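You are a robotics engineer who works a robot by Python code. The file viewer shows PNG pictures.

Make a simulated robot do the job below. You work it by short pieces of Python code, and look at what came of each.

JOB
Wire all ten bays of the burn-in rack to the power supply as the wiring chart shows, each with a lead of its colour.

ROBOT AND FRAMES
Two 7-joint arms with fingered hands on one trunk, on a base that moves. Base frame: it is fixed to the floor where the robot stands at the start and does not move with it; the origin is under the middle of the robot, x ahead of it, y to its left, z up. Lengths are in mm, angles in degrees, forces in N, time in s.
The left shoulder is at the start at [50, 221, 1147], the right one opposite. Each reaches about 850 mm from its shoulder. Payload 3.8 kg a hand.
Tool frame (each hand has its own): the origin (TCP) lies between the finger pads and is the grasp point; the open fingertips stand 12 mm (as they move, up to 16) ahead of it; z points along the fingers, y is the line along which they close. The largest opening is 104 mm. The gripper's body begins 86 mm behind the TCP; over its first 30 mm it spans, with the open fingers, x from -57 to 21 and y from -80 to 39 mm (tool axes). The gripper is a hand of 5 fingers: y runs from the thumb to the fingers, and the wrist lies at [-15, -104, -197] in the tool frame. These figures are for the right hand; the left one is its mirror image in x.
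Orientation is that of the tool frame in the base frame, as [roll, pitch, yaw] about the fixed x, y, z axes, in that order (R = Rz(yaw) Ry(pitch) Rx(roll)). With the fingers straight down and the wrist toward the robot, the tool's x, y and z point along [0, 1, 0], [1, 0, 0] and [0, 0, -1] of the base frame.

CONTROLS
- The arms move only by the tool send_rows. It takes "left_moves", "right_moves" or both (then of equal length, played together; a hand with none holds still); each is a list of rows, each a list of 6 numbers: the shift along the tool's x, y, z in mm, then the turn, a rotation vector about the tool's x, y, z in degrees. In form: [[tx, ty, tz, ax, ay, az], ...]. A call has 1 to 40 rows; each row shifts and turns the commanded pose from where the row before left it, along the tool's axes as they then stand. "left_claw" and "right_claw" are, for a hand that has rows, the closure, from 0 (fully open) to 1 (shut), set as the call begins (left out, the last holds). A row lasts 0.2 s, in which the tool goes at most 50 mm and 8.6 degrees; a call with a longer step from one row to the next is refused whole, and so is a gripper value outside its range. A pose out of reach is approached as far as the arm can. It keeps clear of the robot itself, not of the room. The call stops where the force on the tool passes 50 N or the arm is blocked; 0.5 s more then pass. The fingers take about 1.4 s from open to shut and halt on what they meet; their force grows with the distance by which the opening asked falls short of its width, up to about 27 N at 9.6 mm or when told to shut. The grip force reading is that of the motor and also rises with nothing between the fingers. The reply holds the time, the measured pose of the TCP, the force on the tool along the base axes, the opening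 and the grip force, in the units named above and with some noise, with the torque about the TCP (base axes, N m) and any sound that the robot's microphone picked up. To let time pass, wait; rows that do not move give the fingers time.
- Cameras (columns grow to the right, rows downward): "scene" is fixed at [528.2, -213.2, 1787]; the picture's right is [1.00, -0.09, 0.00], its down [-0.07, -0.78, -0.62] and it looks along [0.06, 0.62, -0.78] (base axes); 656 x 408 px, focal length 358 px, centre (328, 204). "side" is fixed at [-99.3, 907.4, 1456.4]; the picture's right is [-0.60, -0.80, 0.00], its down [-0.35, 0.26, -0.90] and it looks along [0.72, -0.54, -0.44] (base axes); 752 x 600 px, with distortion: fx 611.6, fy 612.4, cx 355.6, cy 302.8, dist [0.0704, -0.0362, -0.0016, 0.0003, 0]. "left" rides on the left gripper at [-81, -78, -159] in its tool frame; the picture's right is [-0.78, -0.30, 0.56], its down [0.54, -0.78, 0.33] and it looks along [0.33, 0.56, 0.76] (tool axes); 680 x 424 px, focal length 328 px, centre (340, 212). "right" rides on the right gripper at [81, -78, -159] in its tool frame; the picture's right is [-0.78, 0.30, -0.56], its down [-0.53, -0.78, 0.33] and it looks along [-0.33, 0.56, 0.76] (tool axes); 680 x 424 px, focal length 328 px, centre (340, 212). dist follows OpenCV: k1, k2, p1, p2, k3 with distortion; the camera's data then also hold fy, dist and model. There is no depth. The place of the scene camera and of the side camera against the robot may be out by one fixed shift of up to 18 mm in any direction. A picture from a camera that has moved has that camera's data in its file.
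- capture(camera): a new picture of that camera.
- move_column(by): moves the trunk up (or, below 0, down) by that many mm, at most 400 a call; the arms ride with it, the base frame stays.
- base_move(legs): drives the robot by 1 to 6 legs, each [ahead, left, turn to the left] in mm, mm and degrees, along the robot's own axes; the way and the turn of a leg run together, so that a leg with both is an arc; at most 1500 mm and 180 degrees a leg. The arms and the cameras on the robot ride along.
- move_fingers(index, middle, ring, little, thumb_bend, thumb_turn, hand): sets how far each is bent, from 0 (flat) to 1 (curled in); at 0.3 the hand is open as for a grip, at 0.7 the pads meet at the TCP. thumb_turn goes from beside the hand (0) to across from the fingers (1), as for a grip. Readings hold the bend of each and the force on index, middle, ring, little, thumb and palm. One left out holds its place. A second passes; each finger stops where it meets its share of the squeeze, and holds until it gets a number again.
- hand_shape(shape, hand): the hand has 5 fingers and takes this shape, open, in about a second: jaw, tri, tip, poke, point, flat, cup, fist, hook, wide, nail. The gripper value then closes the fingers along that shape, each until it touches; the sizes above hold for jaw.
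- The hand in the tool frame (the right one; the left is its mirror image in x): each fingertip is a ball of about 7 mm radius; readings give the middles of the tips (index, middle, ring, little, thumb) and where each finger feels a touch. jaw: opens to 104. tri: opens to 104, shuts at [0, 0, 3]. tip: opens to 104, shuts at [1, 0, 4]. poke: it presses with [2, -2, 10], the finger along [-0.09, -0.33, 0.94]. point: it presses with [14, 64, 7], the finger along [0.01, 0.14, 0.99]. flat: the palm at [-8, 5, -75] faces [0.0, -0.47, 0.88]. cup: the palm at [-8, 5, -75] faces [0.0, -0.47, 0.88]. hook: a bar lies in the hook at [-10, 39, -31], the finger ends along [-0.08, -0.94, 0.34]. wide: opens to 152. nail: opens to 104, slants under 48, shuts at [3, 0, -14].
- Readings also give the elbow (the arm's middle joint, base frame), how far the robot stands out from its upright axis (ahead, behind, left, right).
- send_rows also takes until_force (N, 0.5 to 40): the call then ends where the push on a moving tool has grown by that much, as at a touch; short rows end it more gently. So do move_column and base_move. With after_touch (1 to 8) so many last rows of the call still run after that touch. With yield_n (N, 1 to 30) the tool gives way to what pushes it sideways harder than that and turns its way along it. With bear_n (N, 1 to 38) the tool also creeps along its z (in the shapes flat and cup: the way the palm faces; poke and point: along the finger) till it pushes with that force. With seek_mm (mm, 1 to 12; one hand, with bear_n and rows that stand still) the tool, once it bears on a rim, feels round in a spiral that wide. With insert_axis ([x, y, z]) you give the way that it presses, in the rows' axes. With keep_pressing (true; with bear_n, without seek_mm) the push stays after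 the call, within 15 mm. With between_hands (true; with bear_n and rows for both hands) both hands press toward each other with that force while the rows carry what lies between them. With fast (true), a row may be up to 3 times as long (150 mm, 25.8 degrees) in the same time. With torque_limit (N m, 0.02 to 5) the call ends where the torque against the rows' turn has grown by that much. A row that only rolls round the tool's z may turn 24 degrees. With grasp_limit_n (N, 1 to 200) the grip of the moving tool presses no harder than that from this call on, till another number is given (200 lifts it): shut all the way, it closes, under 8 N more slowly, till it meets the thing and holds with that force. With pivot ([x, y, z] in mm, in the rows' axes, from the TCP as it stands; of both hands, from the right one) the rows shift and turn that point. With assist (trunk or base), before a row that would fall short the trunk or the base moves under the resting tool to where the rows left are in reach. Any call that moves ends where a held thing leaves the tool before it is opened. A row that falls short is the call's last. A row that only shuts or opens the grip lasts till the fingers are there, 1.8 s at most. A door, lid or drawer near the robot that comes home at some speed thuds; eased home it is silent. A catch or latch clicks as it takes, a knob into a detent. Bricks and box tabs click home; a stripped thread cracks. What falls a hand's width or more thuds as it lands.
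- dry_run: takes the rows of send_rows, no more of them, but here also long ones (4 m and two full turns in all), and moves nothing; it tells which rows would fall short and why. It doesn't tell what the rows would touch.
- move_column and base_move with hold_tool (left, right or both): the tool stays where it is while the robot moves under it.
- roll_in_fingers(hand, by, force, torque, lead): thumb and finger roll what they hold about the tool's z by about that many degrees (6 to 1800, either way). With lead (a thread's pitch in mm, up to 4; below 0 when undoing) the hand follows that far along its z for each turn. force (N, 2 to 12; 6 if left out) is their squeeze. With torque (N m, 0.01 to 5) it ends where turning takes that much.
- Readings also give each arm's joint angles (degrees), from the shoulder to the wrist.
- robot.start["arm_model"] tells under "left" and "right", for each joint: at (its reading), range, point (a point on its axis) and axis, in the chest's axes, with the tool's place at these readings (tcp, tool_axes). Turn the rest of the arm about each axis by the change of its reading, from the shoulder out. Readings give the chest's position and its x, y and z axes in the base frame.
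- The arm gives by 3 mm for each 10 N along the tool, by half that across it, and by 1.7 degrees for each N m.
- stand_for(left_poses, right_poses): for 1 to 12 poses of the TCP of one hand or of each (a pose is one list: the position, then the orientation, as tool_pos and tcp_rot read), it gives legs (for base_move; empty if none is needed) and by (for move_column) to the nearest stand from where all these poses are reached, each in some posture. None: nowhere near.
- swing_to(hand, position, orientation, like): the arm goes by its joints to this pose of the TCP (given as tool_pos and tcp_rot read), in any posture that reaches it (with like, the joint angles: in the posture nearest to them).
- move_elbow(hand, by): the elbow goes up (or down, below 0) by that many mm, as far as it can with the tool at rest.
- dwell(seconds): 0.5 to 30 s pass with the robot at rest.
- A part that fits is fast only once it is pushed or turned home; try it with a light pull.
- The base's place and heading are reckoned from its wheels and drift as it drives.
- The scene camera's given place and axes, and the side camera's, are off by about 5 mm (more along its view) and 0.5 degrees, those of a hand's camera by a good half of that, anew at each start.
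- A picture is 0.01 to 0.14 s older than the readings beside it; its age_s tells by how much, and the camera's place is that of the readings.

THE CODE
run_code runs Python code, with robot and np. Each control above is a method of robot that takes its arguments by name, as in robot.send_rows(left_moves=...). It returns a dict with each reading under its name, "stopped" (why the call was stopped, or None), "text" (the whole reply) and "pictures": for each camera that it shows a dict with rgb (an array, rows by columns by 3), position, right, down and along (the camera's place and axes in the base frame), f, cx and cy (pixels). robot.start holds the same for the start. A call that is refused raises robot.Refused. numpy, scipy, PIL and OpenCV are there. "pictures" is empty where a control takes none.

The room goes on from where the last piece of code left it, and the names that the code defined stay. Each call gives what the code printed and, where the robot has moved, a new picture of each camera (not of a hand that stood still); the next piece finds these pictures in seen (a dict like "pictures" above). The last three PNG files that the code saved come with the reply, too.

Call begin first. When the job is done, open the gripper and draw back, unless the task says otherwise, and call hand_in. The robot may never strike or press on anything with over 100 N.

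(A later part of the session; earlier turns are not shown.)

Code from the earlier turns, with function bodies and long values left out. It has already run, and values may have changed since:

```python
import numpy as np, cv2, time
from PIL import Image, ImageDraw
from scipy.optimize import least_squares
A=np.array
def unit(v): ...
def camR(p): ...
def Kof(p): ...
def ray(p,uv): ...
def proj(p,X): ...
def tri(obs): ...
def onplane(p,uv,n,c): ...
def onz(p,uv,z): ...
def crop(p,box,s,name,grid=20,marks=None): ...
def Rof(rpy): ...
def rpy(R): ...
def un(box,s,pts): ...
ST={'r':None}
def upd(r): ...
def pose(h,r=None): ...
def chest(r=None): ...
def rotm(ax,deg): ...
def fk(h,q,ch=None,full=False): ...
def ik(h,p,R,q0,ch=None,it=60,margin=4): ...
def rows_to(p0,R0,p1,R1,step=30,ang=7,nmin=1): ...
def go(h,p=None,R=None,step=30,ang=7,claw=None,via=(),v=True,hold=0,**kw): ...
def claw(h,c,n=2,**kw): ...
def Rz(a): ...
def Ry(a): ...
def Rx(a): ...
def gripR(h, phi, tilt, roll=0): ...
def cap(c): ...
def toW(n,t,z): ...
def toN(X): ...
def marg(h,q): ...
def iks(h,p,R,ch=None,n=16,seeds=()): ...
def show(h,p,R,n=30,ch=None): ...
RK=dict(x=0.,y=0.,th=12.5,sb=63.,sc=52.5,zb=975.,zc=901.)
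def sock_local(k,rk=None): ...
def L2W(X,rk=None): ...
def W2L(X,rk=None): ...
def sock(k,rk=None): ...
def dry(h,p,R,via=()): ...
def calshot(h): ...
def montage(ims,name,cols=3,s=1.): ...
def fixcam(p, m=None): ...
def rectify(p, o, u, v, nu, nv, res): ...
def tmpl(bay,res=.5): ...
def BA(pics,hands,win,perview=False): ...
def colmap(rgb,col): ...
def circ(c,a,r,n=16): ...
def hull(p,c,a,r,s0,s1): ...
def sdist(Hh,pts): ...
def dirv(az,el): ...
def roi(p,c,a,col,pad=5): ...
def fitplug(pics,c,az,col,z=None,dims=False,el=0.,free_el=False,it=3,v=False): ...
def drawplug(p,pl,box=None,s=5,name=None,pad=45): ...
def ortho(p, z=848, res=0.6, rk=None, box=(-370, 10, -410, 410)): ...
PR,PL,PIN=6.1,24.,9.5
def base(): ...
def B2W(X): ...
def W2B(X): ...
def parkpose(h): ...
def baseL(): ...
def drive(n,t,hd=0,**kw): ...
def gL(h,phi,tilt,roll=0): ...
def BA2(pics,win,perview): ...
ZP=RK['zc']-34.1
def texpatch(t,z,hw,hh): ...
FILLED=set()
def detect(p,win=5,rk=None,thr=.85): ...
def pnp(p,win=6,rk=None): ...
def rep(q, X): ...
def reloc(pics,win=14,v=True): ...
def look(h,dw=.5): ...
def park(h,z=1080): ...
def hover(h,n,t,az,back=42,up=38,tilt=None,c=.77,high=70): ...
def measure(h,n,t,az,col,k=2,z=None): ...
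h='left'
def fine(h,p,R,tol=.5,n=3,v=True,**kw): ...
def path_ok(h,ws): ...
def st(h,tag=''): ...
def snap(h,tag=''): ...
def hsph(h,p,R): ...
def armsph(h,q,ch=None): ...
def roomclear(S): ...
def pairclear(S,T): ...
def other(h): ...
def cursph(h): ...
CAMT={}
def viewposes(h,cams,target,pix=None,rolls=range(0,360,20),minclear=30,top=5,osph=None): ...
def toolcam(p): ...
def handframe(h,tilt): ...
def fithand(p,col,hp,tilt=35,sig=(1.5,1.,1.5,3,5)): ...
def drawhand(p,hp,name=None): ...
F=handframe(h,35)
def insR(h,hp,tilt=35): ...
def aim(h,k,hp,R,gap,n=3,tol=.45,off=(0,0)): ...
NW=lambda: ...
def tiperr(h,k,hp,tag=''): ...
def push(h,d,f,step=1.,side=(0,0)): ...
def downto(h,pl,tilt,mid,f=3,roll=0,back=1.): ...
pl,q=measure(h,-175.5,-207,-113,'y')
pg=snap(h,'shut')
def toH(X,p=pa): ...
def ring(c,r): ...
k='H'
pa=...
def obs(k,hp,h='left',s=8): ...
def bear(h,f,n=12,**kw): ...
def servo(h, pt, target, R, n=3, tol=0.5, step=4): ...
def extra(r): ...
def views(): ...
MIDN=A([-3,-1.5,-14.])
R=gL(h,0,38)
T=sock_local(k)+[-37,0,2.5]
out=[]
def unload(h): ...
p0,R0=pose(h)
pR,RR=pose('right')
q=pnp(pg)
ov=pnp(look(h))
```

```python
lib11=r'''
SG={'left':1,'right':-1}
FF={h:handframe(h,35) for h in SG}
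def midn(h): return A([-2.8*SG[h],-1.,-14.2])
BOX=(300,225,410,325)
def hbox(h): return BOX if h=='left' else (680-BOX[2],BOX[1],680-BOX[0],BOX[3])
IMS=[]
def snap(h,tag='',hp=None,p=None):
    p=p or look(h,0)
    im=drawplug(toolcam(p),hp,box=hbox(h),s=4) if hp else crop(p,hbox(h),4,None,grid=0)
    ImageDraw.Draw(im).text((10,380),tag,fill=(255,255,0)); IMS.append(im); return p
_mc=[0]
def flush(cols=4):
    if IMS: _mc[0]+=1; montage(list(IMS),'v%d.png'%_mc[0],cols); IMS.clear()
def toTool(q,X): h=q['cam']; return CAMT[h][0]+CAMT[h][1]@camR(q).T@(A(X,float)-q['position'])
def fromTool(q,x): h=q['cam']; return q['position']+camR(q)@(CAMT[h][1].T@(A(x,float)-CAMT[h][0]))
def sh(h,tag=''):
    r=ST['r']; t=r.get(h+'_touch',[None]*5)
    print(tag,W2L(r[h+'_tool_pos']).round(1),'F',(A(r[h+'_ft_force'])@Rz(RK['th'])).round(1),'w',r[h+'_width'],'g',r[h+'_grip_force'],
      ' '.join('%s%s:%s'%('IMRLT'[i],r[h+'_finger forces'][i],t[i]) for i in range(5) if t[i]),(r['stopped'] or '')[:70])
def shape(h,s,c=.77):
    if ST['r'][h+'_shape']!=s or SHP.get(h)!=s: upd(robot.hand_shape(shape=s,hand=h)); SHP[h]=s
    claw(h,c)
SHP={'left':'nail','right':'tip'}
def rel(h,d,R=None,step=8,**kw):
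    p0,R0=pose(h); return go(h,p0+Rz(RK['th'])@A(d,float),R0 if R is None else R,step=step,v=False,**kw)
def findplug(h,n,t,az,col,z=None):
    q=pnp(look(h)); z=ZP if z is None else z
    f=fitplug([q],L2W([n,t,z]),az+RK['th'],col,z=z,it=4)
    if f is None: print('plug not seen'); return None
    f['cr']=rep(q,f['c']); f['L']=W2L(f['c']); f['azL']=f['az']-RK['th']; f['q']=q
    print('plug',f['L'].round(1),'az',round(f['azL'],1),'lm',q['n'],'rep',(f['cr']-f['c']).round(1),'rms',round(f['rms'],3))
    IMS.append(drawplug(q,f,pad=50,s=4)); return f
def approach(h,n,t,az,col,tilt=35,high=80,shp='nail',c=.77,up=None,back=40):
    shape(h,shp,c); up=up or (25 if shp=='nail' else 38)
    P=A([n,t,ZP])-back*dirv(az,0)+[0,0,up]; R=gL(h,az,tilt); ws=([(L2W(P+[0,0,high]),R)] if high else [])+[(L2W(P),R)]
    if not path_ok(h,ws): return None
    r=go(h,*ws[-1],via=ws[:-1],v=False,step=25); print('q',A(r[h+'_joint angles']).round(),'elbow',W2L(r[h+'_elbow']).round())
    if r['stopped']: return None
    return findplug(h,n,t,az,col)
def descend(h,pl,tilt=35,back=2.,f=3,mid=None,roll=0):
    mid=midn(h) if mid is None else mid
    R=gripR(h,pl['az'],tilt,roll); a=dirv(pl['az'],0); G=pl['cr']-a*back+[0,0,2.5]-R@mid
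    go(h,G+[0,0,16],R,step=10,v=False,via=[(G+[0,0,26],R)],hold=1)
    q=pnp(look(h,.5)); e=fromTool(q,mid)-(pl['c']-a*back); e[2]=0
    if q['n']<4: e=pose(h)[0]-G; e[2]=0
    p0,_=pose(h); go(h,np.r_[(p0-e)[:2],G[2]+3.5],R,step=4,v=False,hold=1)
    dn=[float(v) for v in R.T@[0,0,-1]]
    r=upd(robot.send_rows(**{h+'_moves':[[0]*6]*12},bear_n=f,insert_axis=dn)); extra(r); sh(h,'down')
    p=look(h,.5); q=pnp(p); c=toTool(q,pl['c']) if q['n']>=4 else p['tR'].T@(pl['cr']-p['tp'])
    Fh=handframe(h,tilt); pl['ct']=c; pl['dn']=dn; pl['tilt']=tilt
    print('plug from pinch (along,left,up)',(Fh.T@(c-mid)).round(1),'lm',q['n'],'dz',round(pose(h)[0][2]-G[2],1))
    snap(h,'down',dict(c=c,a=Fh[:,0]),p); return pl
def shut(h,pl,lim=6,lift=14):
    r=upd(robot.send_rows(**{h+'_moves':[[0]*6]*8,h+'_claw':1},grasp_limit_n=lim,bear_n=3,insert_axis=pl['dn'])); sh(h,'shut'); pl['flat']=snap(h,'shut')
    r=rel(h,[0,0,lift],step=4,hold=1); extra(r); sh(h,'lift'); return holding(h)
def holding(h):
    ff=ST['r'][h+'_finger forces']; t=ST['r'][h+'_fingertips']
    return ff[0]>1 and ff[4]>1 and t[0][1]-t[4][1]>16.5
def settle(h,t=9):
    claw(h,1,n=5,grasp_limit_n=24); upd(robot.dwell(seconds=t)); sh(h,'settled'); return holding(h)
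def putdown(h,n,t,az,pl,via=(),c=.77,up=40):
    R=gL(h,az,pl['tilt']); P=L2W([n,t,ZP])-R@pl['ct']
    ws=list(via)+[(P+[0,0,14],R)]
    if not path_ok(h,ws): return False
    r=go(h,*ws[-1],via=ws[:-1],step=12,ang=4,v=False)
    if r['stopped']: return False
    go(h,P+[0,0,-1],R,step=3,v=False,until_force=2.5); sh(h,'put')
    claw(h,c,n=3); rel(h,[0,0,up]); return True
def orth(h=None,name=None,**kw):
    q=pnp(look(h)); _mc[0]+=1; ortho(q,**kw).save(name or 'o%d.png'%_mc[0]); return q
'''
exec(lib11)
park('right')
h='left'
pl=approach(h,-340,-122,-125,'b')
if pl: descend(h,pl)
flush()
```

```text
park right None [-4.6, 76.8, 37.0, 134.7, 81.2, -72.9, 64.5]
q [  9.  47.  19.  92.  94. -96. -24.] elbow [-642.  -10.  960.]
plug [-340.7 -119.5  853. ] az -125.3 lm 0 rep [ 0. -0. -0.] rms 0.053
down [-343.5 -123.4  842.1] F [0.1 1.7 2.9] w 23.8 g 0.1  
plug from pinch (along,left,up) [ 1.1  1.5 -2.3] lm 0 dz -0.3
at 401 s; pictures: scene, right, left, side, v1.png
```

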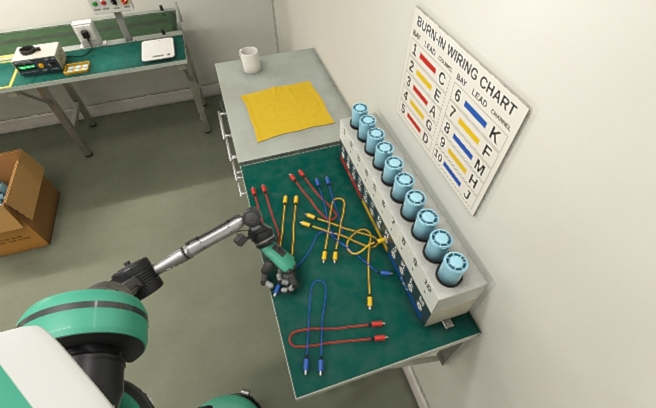

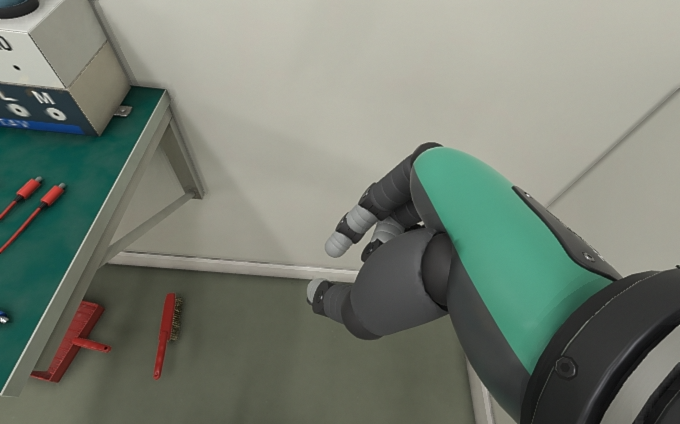

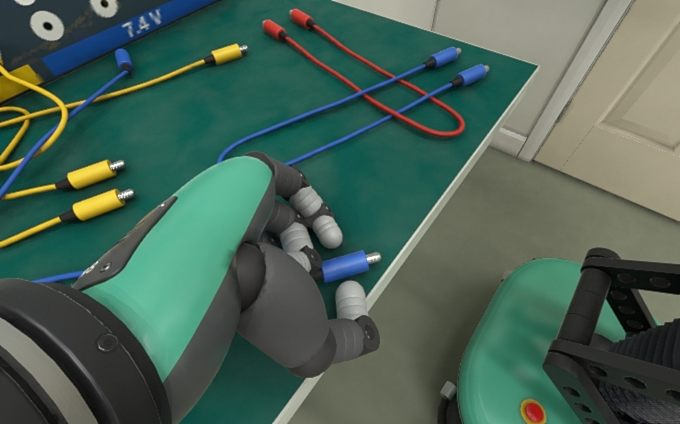

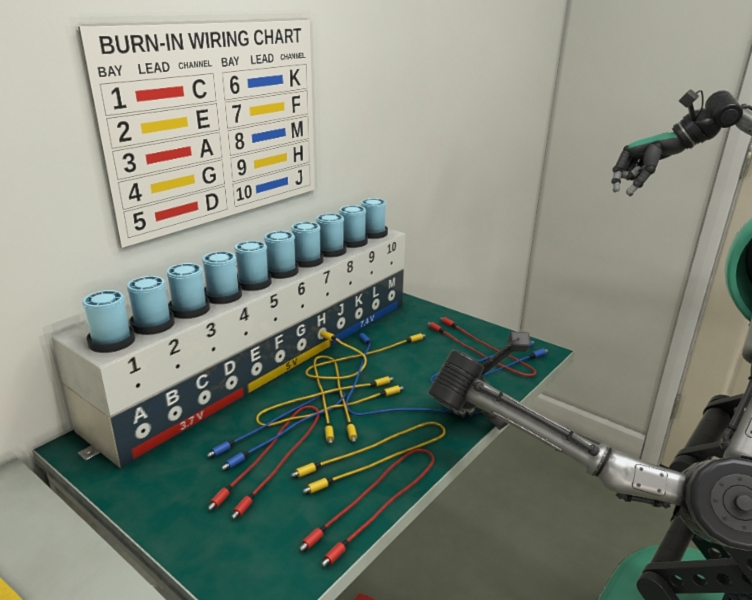

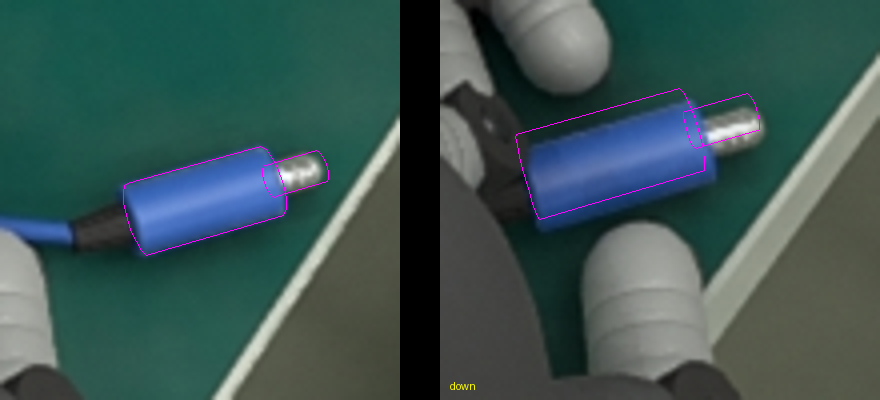

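```python
st(h)
ok=shut(h,pl); snap(h,'lift'); print(ok)
if ok:
    putdown(h,-300,-160,-105,pl)
    f=findplug(h,-300,-160,-105,'b')
flush()
```

```text
L [-343.68 -123.06  842.  ] F [-1.43  1.7   3.2 ] w 23.8 g 0.1 ff [0.1, 0.1, 0.1, 0.0, 0.0, 0.1] tips [-2.6, 17.7, -13.7] [-2.6, -19.5, -15.2] touch [None, None, None, None, None]  
shut [-343.4 -123.7  841.7] F [ 1.5 -0.6  2.4] w 4.7 g 5.8 I7.3:[-2.0, 3.5, -9.2] T6.3:[-1.9, -8.0, -9.8] 
lift [-341.  -123.1  854.7] F [ 0.  -0.2  0.1] w 4.0 g 3.0 I3.4:[-1.8, 2.8, -9.9] T3.2:[-1.6, -8.3, -10.9] 
True
left at [468.3 209.7 842.9] err [-1.78 -0.27  1.84] 0.5 F [0.7, 0.1, 0.4] w 3.6 STOP stopped in row 6 (left hand): the force on the tool changed by as much as was asked; the commanded pose now lies on the row's line, as far along as the tool got
put [-303.5 -164.3  842.9] F [ 0.7 -0.1  0.4] w 3.6 g 6.2 I7.0:[-0.7, 2.1, -9.9] T6.9:[-1.5, -7.8, -9.4] stopped in row 6 (left hand): the force on the tool changed by as much
plug not seen
at 412 s; pictures: scene, left, side, v2.png
```

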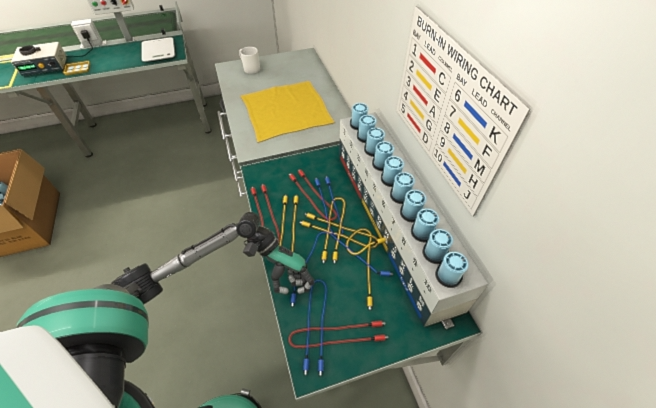

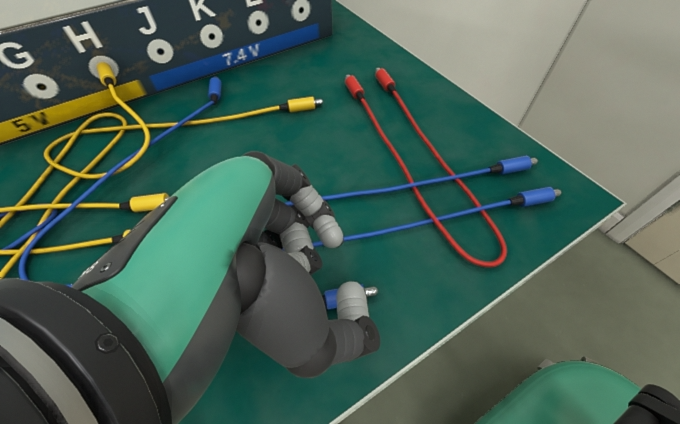

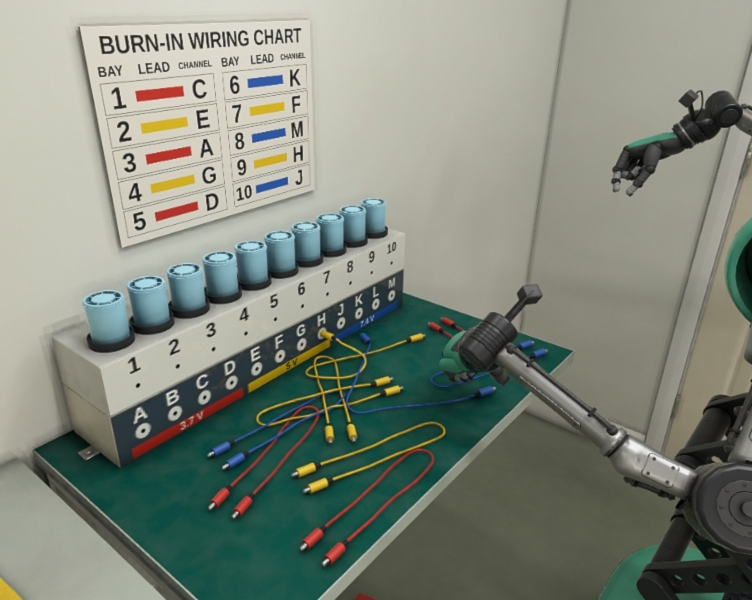

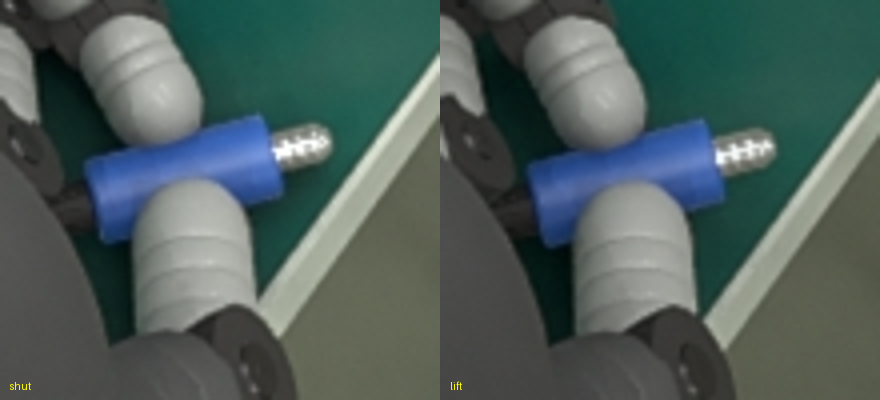

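```python
rel(h,[0,0,60])
pl=approach(h,-30,-169,-20,'b',high=60)
if pl: descend(h,pl)
flush()
```

```text
q [ 36.  22. -16.  92.  -7. -79.  95.] elbow [-520. -128.  924.]
plug [ -34.9 -167.7  853. ] az -23.1 lm 15 rep [ 0.5 -0.6 -0.1] rms 0.085
down [ -29.8 -171.8  842.6] F [ 0.6 -0.   2.4] w 23.4 g 0.2  
plug from pinch (along,left,up) [ 1.3  2.  -3.9] lm 10 dz 0.4
at 426 s; pictures: scene, left, side, v3.png
```

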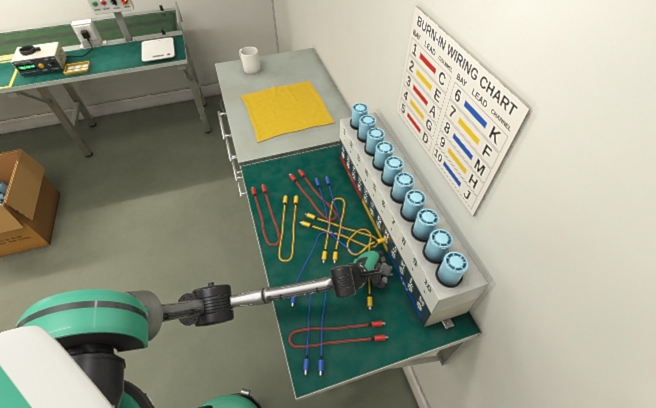

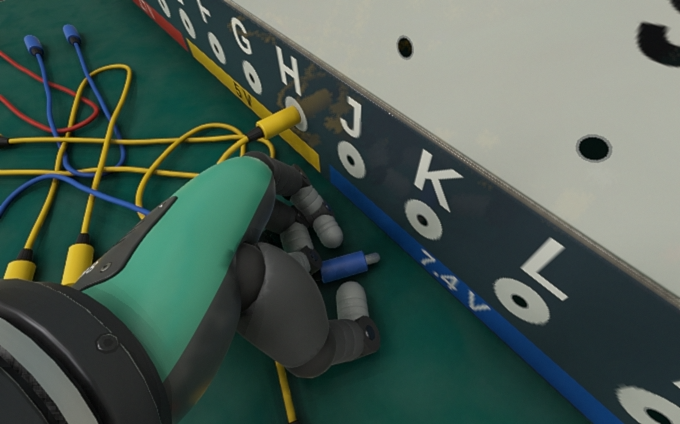

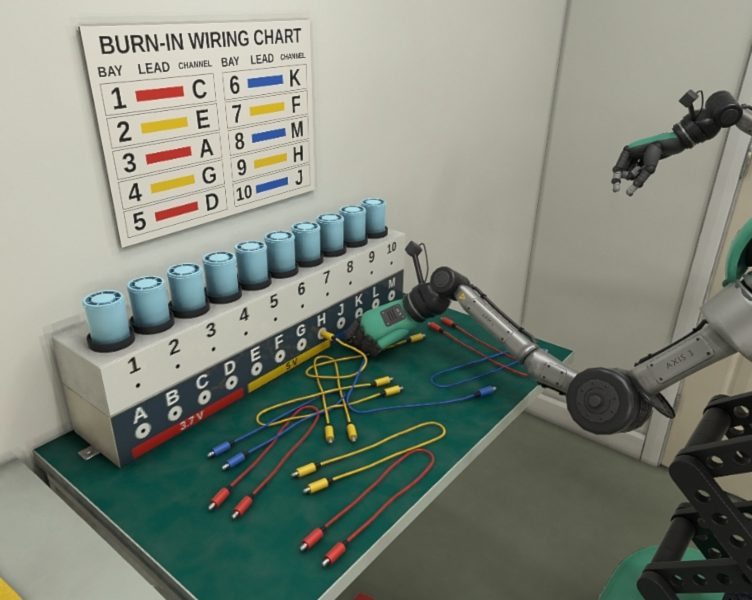

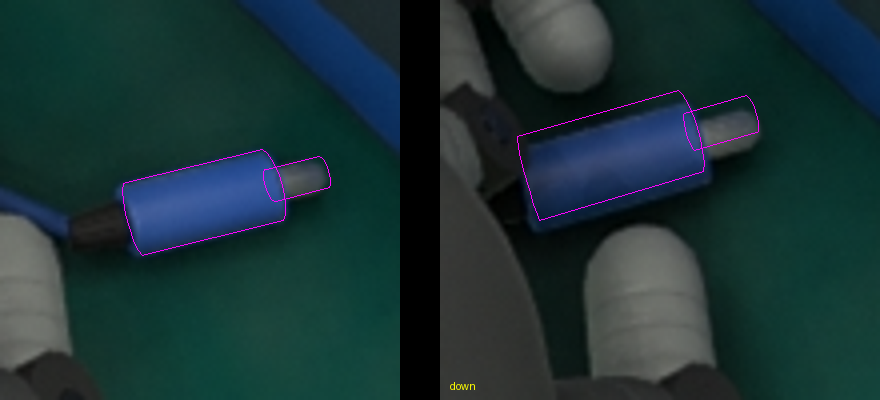

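```python
r=upd(robot.dwell(seconds=1)); st(h); print(r['left_wrist_torque'])
r=upd(robot.send_rows(left_moves=[[0]*6]*8,bear_n=5,insert_axis=pl['dn'])); st(h)
r=upd(robot.dwell(seconds=1)); st(h); print(r['left_wrist_torque'], r['left_ft_force'])
p=look(h); q=pnp(p); c=toTool(q,pl['c']); print(FF[h].T@(c-midn(h))); snap(h,'5N',dict(c=c,a=FF[h][:,0]),p)
sd=cap('side'); u=proj(sd,pose(h)[0]); IMS.append(crop(sd,(u[0]-40,u[1]-40,u[0]+50,u[1]+25),7,None)); flush()
```

```text
L [ -29.62 -171.72  842.4 ] F [0.02 0.51 3.2 ] w 23.4 g 0.0 ff [0.0, 0.0, 0.0, 0.0, 0.0, 0.0] tips [-3.5, 18.0, -12.1] [-3.7, -19.5, -15.5] touch [None, None, None, None, None]  
[0.06, 0.12, -0.05]
 L [ -30.54 -172.52  841.8 ] F [0.12 0.07 5.3 ] w 23.4 g 0.0 ff [0.0, 0.1, 0.1, 0.2, 0.0, 0.0] tips [-3.5, 18.0, -12.1] [-3.7, -19.5, -15.5] touch [None, None, None, None, None]  
 L [ -30.54 -172.11  841.7 ] F [0.82 0.   4.3 ] w 23.4 g 0.0 ff [0.1, 0.1, 0.2, 0.3, 0.0, 0.0] tips [-3.5, 18.0, -12.1] [-3.7, -19.5, -15.5] touch [None, None, None, [49.7, 15.9, -39.5], None]  
[0.1, 0.22, -0.01] [0.8, 0.2, 4.3]
[ 1.31  1.72 -3.03]
at 430 s; pictures: scene, side, v4.png
```

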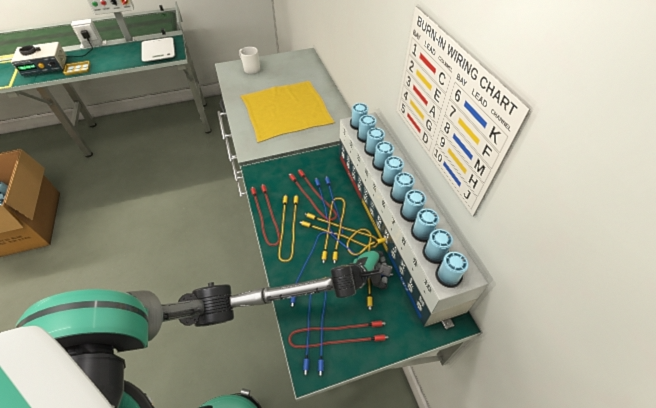

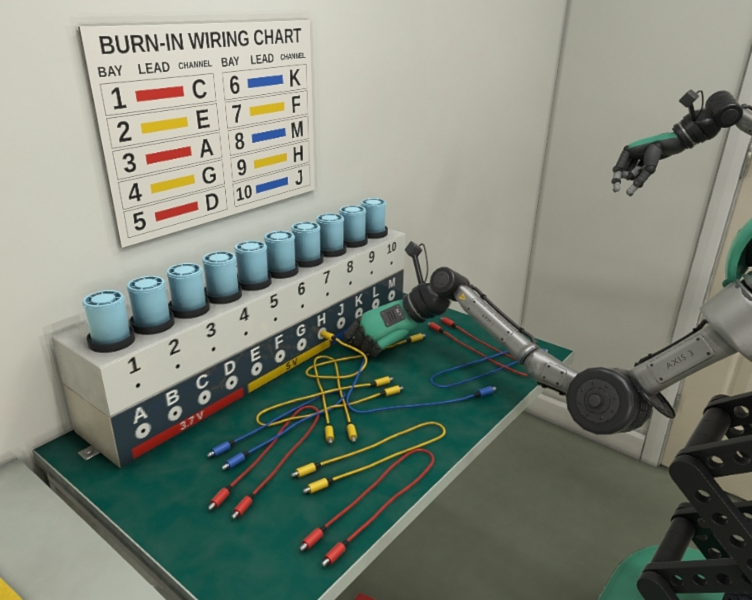

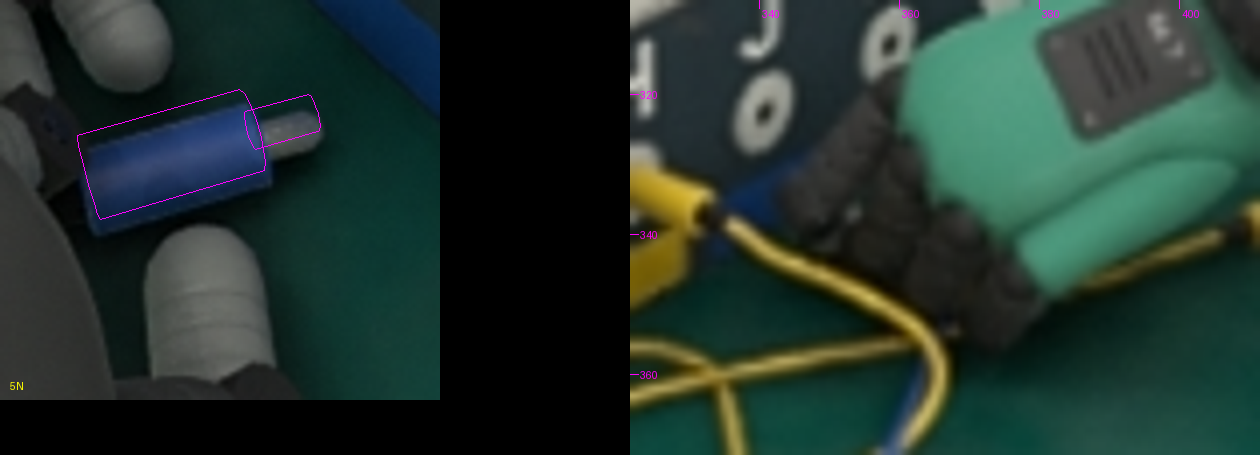

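```python
lib12=r'''
def fitfixed(p,col,x0,free):
    h=p['cam']; q=toolcam(p); F=FF[h]; x=A(x0,float).copy()
    f_=p['rgb'].astype(np.float32); mx=f_.max(2);mn=f_.min(2)
    grey=((mx-mn)<.22*mx+3)&(mx>42); grey=cv2.dilate(grey.astype(np.uint8),np.ones((3,3),np.uint8))>0
    for k,bl in enumerate([1.5,.8,.5,.5]):
        c,a=F@x[:3],F@dirv(x[3],x[4]); pts,val=roi(q,c,a,col,6 if k==0 else 2.5)
        sd=sdist(hull(q,c,a,PR,-PL/2,PL/2),pts); g=grey[pts[:,1],pts[:,0]]
        ref=max(.3,np.percentile(val[(sd<-1)&~g],50)*.8); val=np.clip(val/ref,0,1)
        keep=~g|(val>.95); pts,val=pts[keep],val[keep]
        def f(y):
            xx=x.copy();xx[free]=y
            return 1/(1+np.exp(np.clip(sdist(hull(q,F@xx[:3],F@dirv(xx[3],xx[4]),PR,-PL/2,PL/2),pts)/bl,-30,30)))-val
        s=least_squares(f,x[free],max_nfev=25,loss='soft_l1',f_scale=.3); x[free]=s.x
    return x,float(np.sqrt((s.fun**2).mean()))
PL=24.6
def inhand(h,col,p=None,z0=9.8,tag='fit'):
    p=p or look(h); s=SG[h]; F=FF[h]
    def zc(n,pit): return z0-(10.8-n)*np.tan(np.radians(pit))
    x,rms=fitfixed(p,col,[-3.5,-2.5*s,zc(-3.5,11),-1*s,11],[0,1,3])
    d=x[3]*s+1; pit=float(np.clip(11+1.24*d,-2,25))
    x,rms=fitfixed(p,col,[x[0],x[1],zc(x[0],pit),x[3]-.47*s*(pit-11),pit],[0,1,3])
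    hp=dict(c=F@x[:3],a=F@dirv(x[3],x[4]),x=x,col=col); hp['tip']=hp['c']+hp['a']*21.5
    print('inhand',x.round(1),'tip',(F.T@hp['tip']).round(1),'rms',round(rms,3)); snap(h,tag,hp,p); return hp
'''
exec(lib12)
print('yellow, earlier:'); inhand(h,'y',pa)
ok=shut(h,pl)
if ok:
    rel(h,[-45,0,15]); ok=settle(h); hp=inhand(h,'b')
flush()
```

```text
yellow, earlier:
inhand [-2.9 -1.8  7.4 -1.4  9.9] tip [18.2 -2.3 11.1] rms 0.222
shut [ -30.5 -172.2  841.9] F [-0.6 -0.2  2.8] w 3.8 g 5.5 I6.8:[-2.6, 2.6, -9.4] T6.9:[-3.0, -8.1, -11.7] 
lift [ -31.6 -171.3  855. ] F [ 0.1 -0.8 -0.6] w 3.4 g 3.1 I3.5:[-2.7, 2.7, -11.1] T3.6:[-2.0, -7.6, -11.6] 
settled [ -76.2 -171.7  868.8] F [0.8 0.5 0.1] w 2.8 g 10.5 I10.4:[-1.1, 3.3, -7.5] T10.3:[-4.4, -9.4, -8.4] 
inhand [-5.2 -4.  10.3 -4.8 -2. ] tip [16.2 -5.8  9.6] rms 0.134
at 446 s; pictures: scene, left, side, v5.png
```

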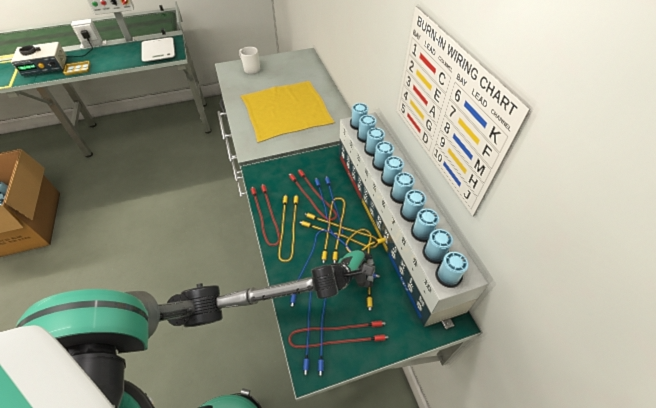

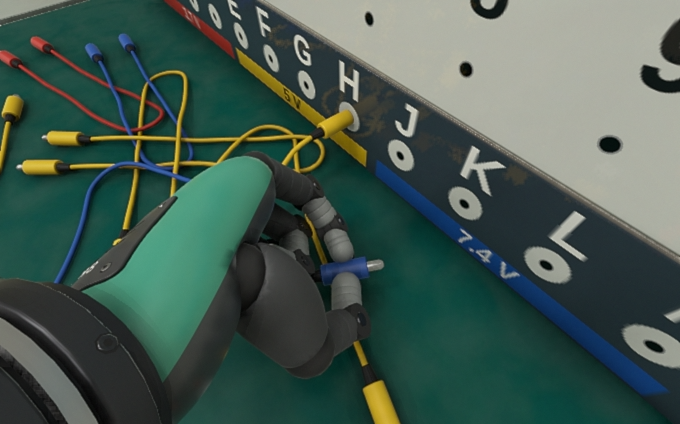

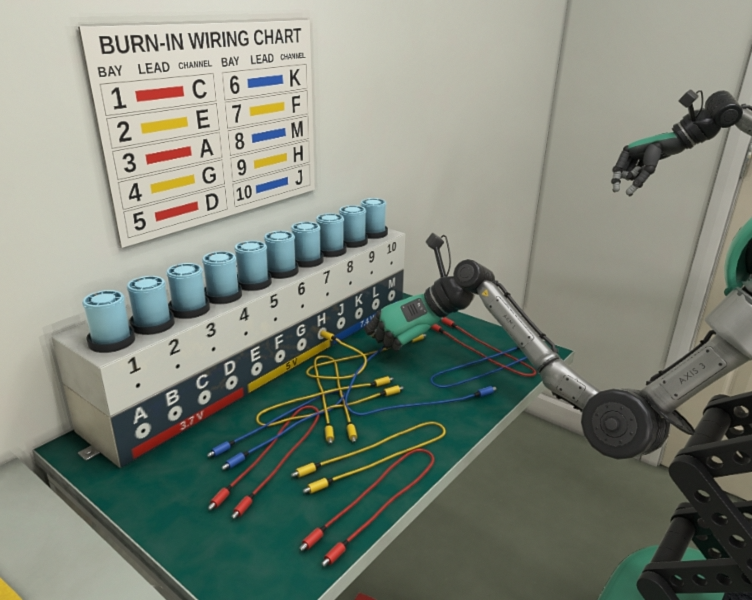

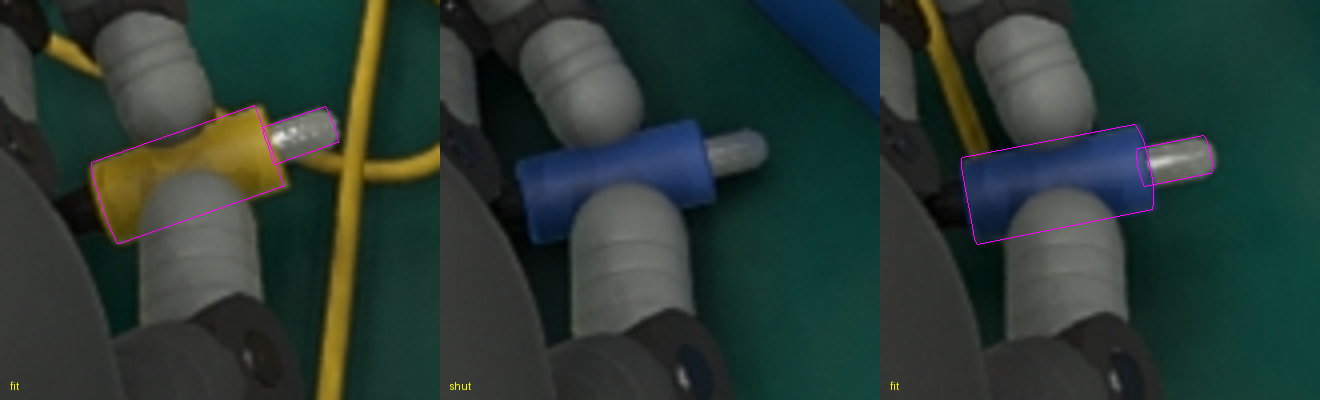

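```python
lib13=r'''
QOBS=[78,5,-76,55,-50,55,-25]
def obs_in(h,k,dists=(300,350),ns=(-90,-120),zs=(33,60),hp_pose=None):
    o=other(h); s=SG[h]; S=sock_local(k); tgt=sock(k)-NW()*15
    pL,RL=pose(h); O=np.r_[cursph(h),hsph(h,pL+NW()*(-15-W2L(pL)[0]),RL)]
    sv=ST['r'][o+'_joint angles']; ST['r'][o+'_joint angles']=QOBS
    V=viewposes(o,[L2W([n,S[1]-s*d,S[2]+z]) for n in ns for d in dists for z in zs],tgt,pix=[(130,310),(150,200),(80,250)],top=0,minclear=28,osph=O)
    ST['r'][o+'_joint angles']=sv
    if not V: print('no view'); return False
    v=V[0]; print('view',v[7].round(),v[3].round(),'m',round(v[4]),'cl',round(v[5]))
    pv=v[1]+Rz(RK['th'])@[-80,-s*170,130]; q1,e=ik(o,pv,v[2],v[3])
    r=upd(robot.swing_to(hand=o,position=[float(x) for x in pv],orientation=[float(x) for x in rpy(v[2])],like=[float(x) for x in q1]))
    ws=[(v[1]+Rz(RK['th'])@[0,-s*60,40],v[2]),(v[1],v[2])]
    if r['stopped'] or not path_ok(o,ws): print(r['stopped']); return False
    r=go(o,*ws[1],via=ws[:1],step=20,v=False); OBS[o]=(pv,v[2]); return not r['stopped']
OBS={}
def obs_out(o,pk=True):
    if o in OBS:
        pv,R=OBS.pop(o); go(o,pv,R,v=False,via=[(pose(o)[0]+[0,0,40],R)])
        if pk: park(o)
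def sideview(h,k,hp,s=9):
    qa=pnp(look(h)); qr=pnp(cap(other(h))); T=fromTool(qa,hp['tip']); a=fromTool(qa,hp['tip']+hp['a'])-T
    print('own lm',qa['n'],'obs lm',qr['n'],'tip',(W2L(T)-sock_local(k)).round(1),'axis',(a@Rz(RK['th'])).round(3))
    # upright patch in the socket's plane across the rack: rack to the right
    o=T-NW()*5; d=unit(o-qr['position']); u=unit(NW()-d*(NW()@d)); v=A([0,0,-1.]); v=unit(v-d*(v@d)-u*(v@u))
    res=.1; im=Image.fromarray(rectify(qr,o,u,v,640,400,res)); D=ImageDraw.Draw(im)
    def px(X):
        X=np.atleast_2d(X); r=X-qr['position']; Y=qr['position']+r*(((o-qr['position'])@d)/(r@d))[:,None]-o
        return np.c_[Y@u/res+319.5,Y@v/res+199.5]
    for r_,s0,s1 in ((PR,-PL-PIN+.3,-PIN+.3),(2.75,-PIN,0)):
        w=unit(np.cross(a,d)); P=px([T+a*s0+w*r_,T+a*s1+w*r_,T+a*s1-w*r_,T+a*s0-w*r_]); D.line([tuple(x) for x in np.r_[P,P[:1]]],fill=(255,0,255))
    for y in range(0,400,50): D.text((2,y-5),'%+d'%round((200-y)*res),fill=(0,255,255)); D.line([22,y,30,y],fill=(0,255,255))
    IMS.append(im); snap(h,'own',hp,qa['raw']); SV.update(qa=qa,qr=qr,T=T,a=a,u=u,v=v,o=o); return qa,qr
SV={}
def fixtip(h,hp,dz,pitch=None):
    # the true pin lies dz mm above the drawn one in the side view: slide the model along the own camera's line of sight
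    qa=SV['qa']; T=SV['T']; d=unit(T-qa['position']); T2=T+d*(dz/(d@-SV['v']))
    hp=dict(hp); hp['tip']=toTool(qa,T2)
    if pitch is not None:
        x=hp['x'].copy(); x[3]-=.47*SG[h]*pitch; x[4]+=pitch; hp['x']=x; hp['a']=FF[h]@dirv(x[3],x[4])
    hp['c']=hp['tip']-21.5*hp['a']; print('tip now',(FF[h].T@hp['tip']).round(1),hp['x'][3:]); return hp
def insR(h,hp,mint=28.5):
    yaw,pit=hp['x'][3:]; return gL(h,-yaw,max(mint,35-pit))
def before(h,k,hp,gap=45,via=(),R=None):
    R=insR(h,hp) if R is None else R; P=sock(k)-R@hp['tip']-NW()*gap
    ws=list(via)+[(P+[0,0,6]-NW()*10,R),(P,R)]
    if not path_ok(h,ws): return False
    r=go(h,*ws[-1],via=ws[:-1],step=12,ang=4,v=False,hold=1); sh(h,'before'); extra(r); print('q',A(r[h+'_joint angles']).round(),'elbow',W2L(r[h+'_elbow']).round())
    return not r['stopped'] and holding(h)
def tipoff(h,k,hp):
    q=pnp(look(h)); e=W2L(fromTool(q,hp['tip']))-sock_local(k)
    if q['n']>=5: KOFF[h]=e-(W2L(q['tp']+q['tR']@hp['tip'])-sock_local(k))
    else: e=W2L(q['tp']+q['tR']@hp['tip'])-sock_local(k)+KOFF[h]
    return e,q
KOFF={'left':np.zeros(3),'right':np.zeros(3)}
def creep(h,k,hp,gaps=(25,14),off=(0,0),R=None):
    e,q=tipoff(h,k,hp)
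    for g in gaps:
        r=rel(h,A([-g,off[0],off[1]])-e,R=R,step=4,hold=1); e,q=tipoff(h,k,hp); print('  gap',g,'tip',e.round(1),'lm',q['n'])
        if r['stopped']: break
    return e
'''
exec(lib13)
k='J'; hp=inhand(h,'b',z0=8.3); IMS.clear()
if before(h,k,hp):
    hp=inhand(h,'b',z0=8.3); IMS.clear()
    creep(h,k,hp,R=insR(h,hp))
    if obs_in(h,k): sideview(h,k,hp)
flush()
```

```text
inhand [-5.1 -3.4  8.8 -4.8 -2. ] tip [16.3 -5.1  8.1] rms 0.141
before [ -58.7 -131.   877.4] F [ 0.7 -0.4 -0.2] w 2.8 g 10.3 I10.8:[-2.4, 2.8, -9.1] T10.9:[-2.0, -8.4, -10.3] 
q [ 42.  13. -16.  81. -26. -90. 113.] elbow [-488. -174.  934.]
inhand [-4.6 -2.4  6.6 -1.6  6.5] tip [16.8 -3.   9. ] rms 0.198
  gap 25 tip [-25.8  -0.1  -1.6] lm 12
  gap 14 tip [-13.2  -0.2   0.5] lm 8
view [ -90. -485.  920.] [ 77.   7. -75.  47. -44.  68. -23.] m 30 cl 54
own lm 8 obs lm 11 tip [-13.2  -0.1   0.5] axis [ 1. -0. -0.]
at 460 s; pictures: scene, right, left, side, v6.png
```

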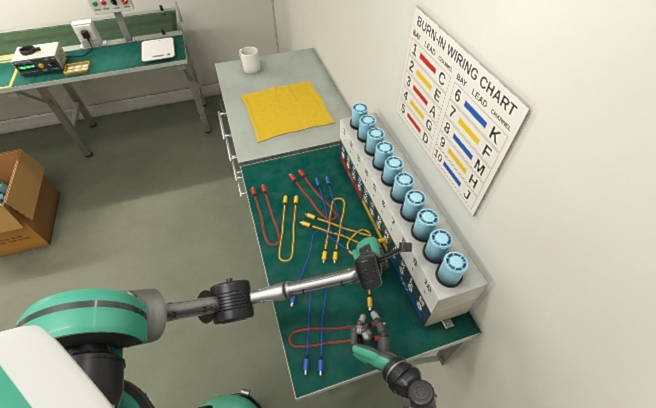

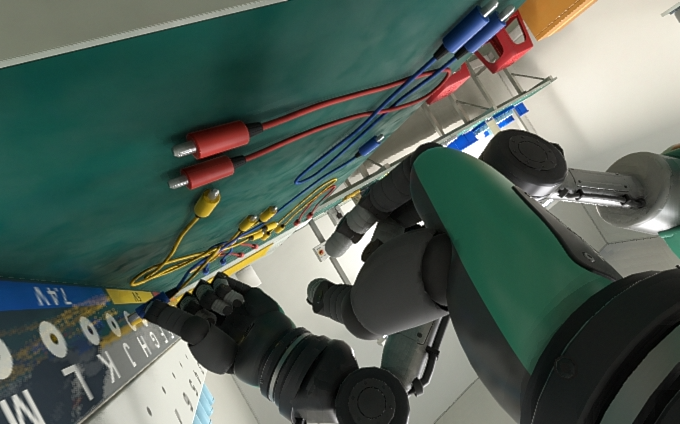

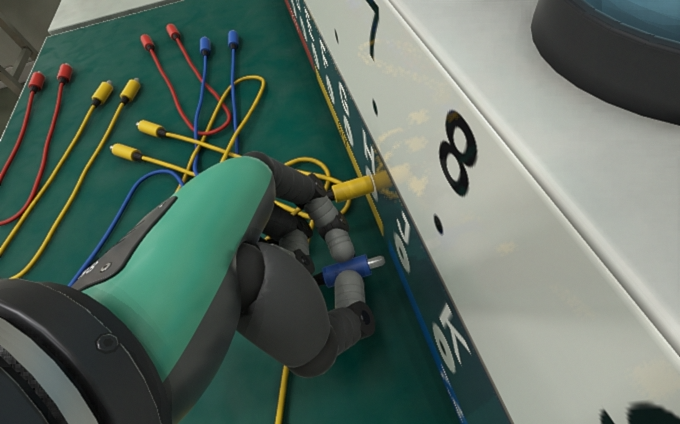

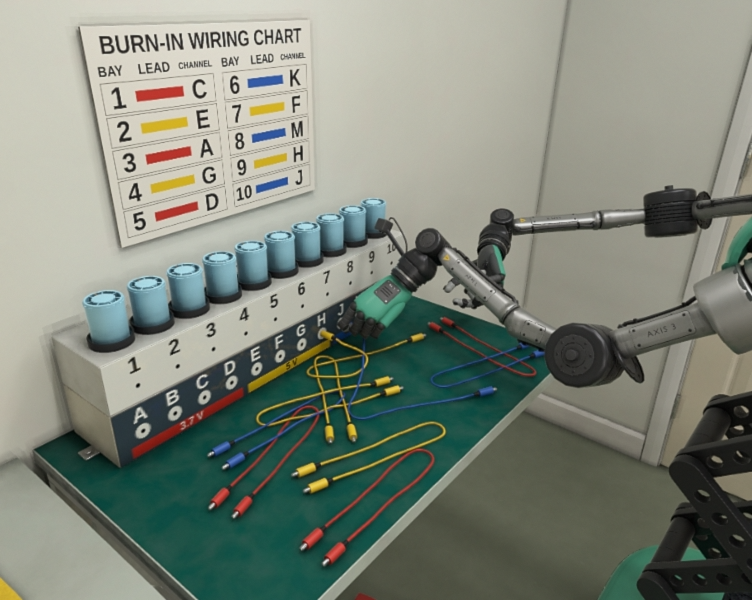

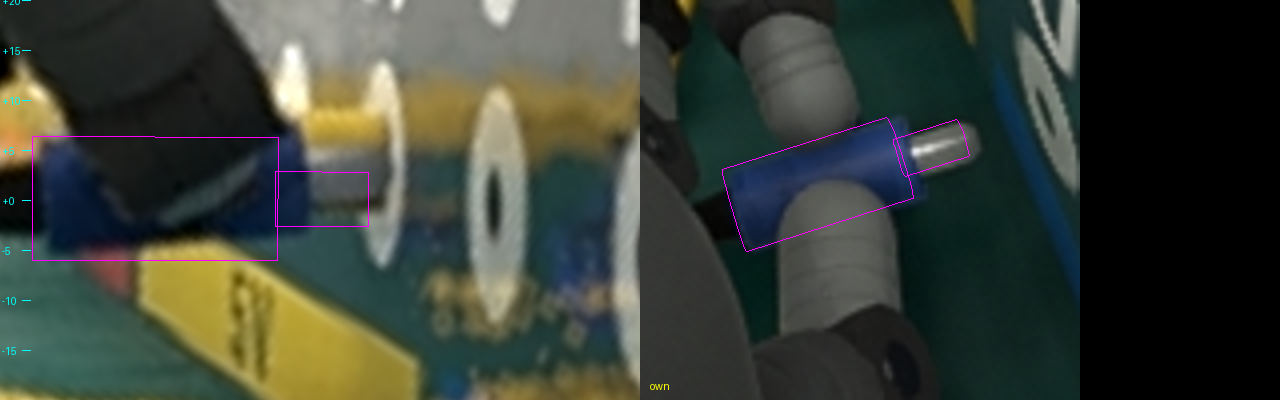

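```python
def inhand(h,col,p=None,tipz=11.2,tag='fit',gain=.5):
    p=p or look(h); s=SG[h]; F=FF[h]
    def zc(n,pit): return tipz-1.4-(10.8-n)*np.tan(np.radians(pit))
    x,rms=fitfixed(p,col,[-3.5,-2.5*s,zc(-3.5,11),-1*s,11],[0,1,3])
    d=x[3]*s+2; pit=float(np.clip(11+gain*d,-2,25))
    x,rms=fitfixed(p,col,[x[0],x[1],zc(x[0],pit),x[3]-.47*s*(pit-11),pit],[0,1,3])
    hp=dict(c=F@x[:3],a=F@dirv(x[3],x[4]),x=x,col=col); hp['tip']=hp['c']+hp['a']*21.5
    print('inhand',x.round(1),'tip',(F.T@hp['tip']).round(1),'rms',round(rms,3)); snap(h,tag,hp,p); return hp
def FN(h): return A(ST['r'][h+'_ft_force'])@Rz(RK['th'])
def bearN(h,f,n=8,sgn=1,**kw):
    ax=[float(v) for v in pose(h)[1].T@NW()*sgn]
    r=upd(robot.send_rows(**{h+'_moves':[[0]*6]*n},bear_n=f,insert_axis=ax,**kw)); extra(r); return r
def depth(h,k,hp):
    p,R=pose(h); return W2L(p+R@hp['tip'])-sock_local(k)+KOFF[h]
hp=inhand(h,'b'); IMS.clear()
e=creep(h,k,hp,gaps=(9,5)); sideview(h,k,hp)
r=rel(h,A([3.5,0,0])-e,step=1,until_force=4,hold=1); sh(h,'touch'); print(depth(h,k,hp)); sideview(h,k,hp)
flush(2)
```

```text
inhand [-3.3 -3.   7.3 -2.6 10.2] tip [17.8 -3.9 11.1] rms 0.186
  gap 9 tip [-8.5 -0.7 -0.5] lm 8
  gap 5 tip [-5.   0.3  0. ] lm 6
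own lm 6 obs lm 8 tip [-5.   0.4  0.1] axis [ 1.   -0.02  0.06]
touch [ -15.4 -131.6  876.1] F [-1.8 -1.3  0.2] w 3.0 g 19.6 I11.3:[-4.4, 1.8, -7.9] T12.1:[-3.7, -8.8, -9.2] 
[ 2.91  1.96 -1.82]
own lm 0 obs lm 7 tip [ 2.5 -1.  -0.2] axis [ 1.   -0.02  0.06]
at 467 s; pictures: scene, left, side, v7.png
```

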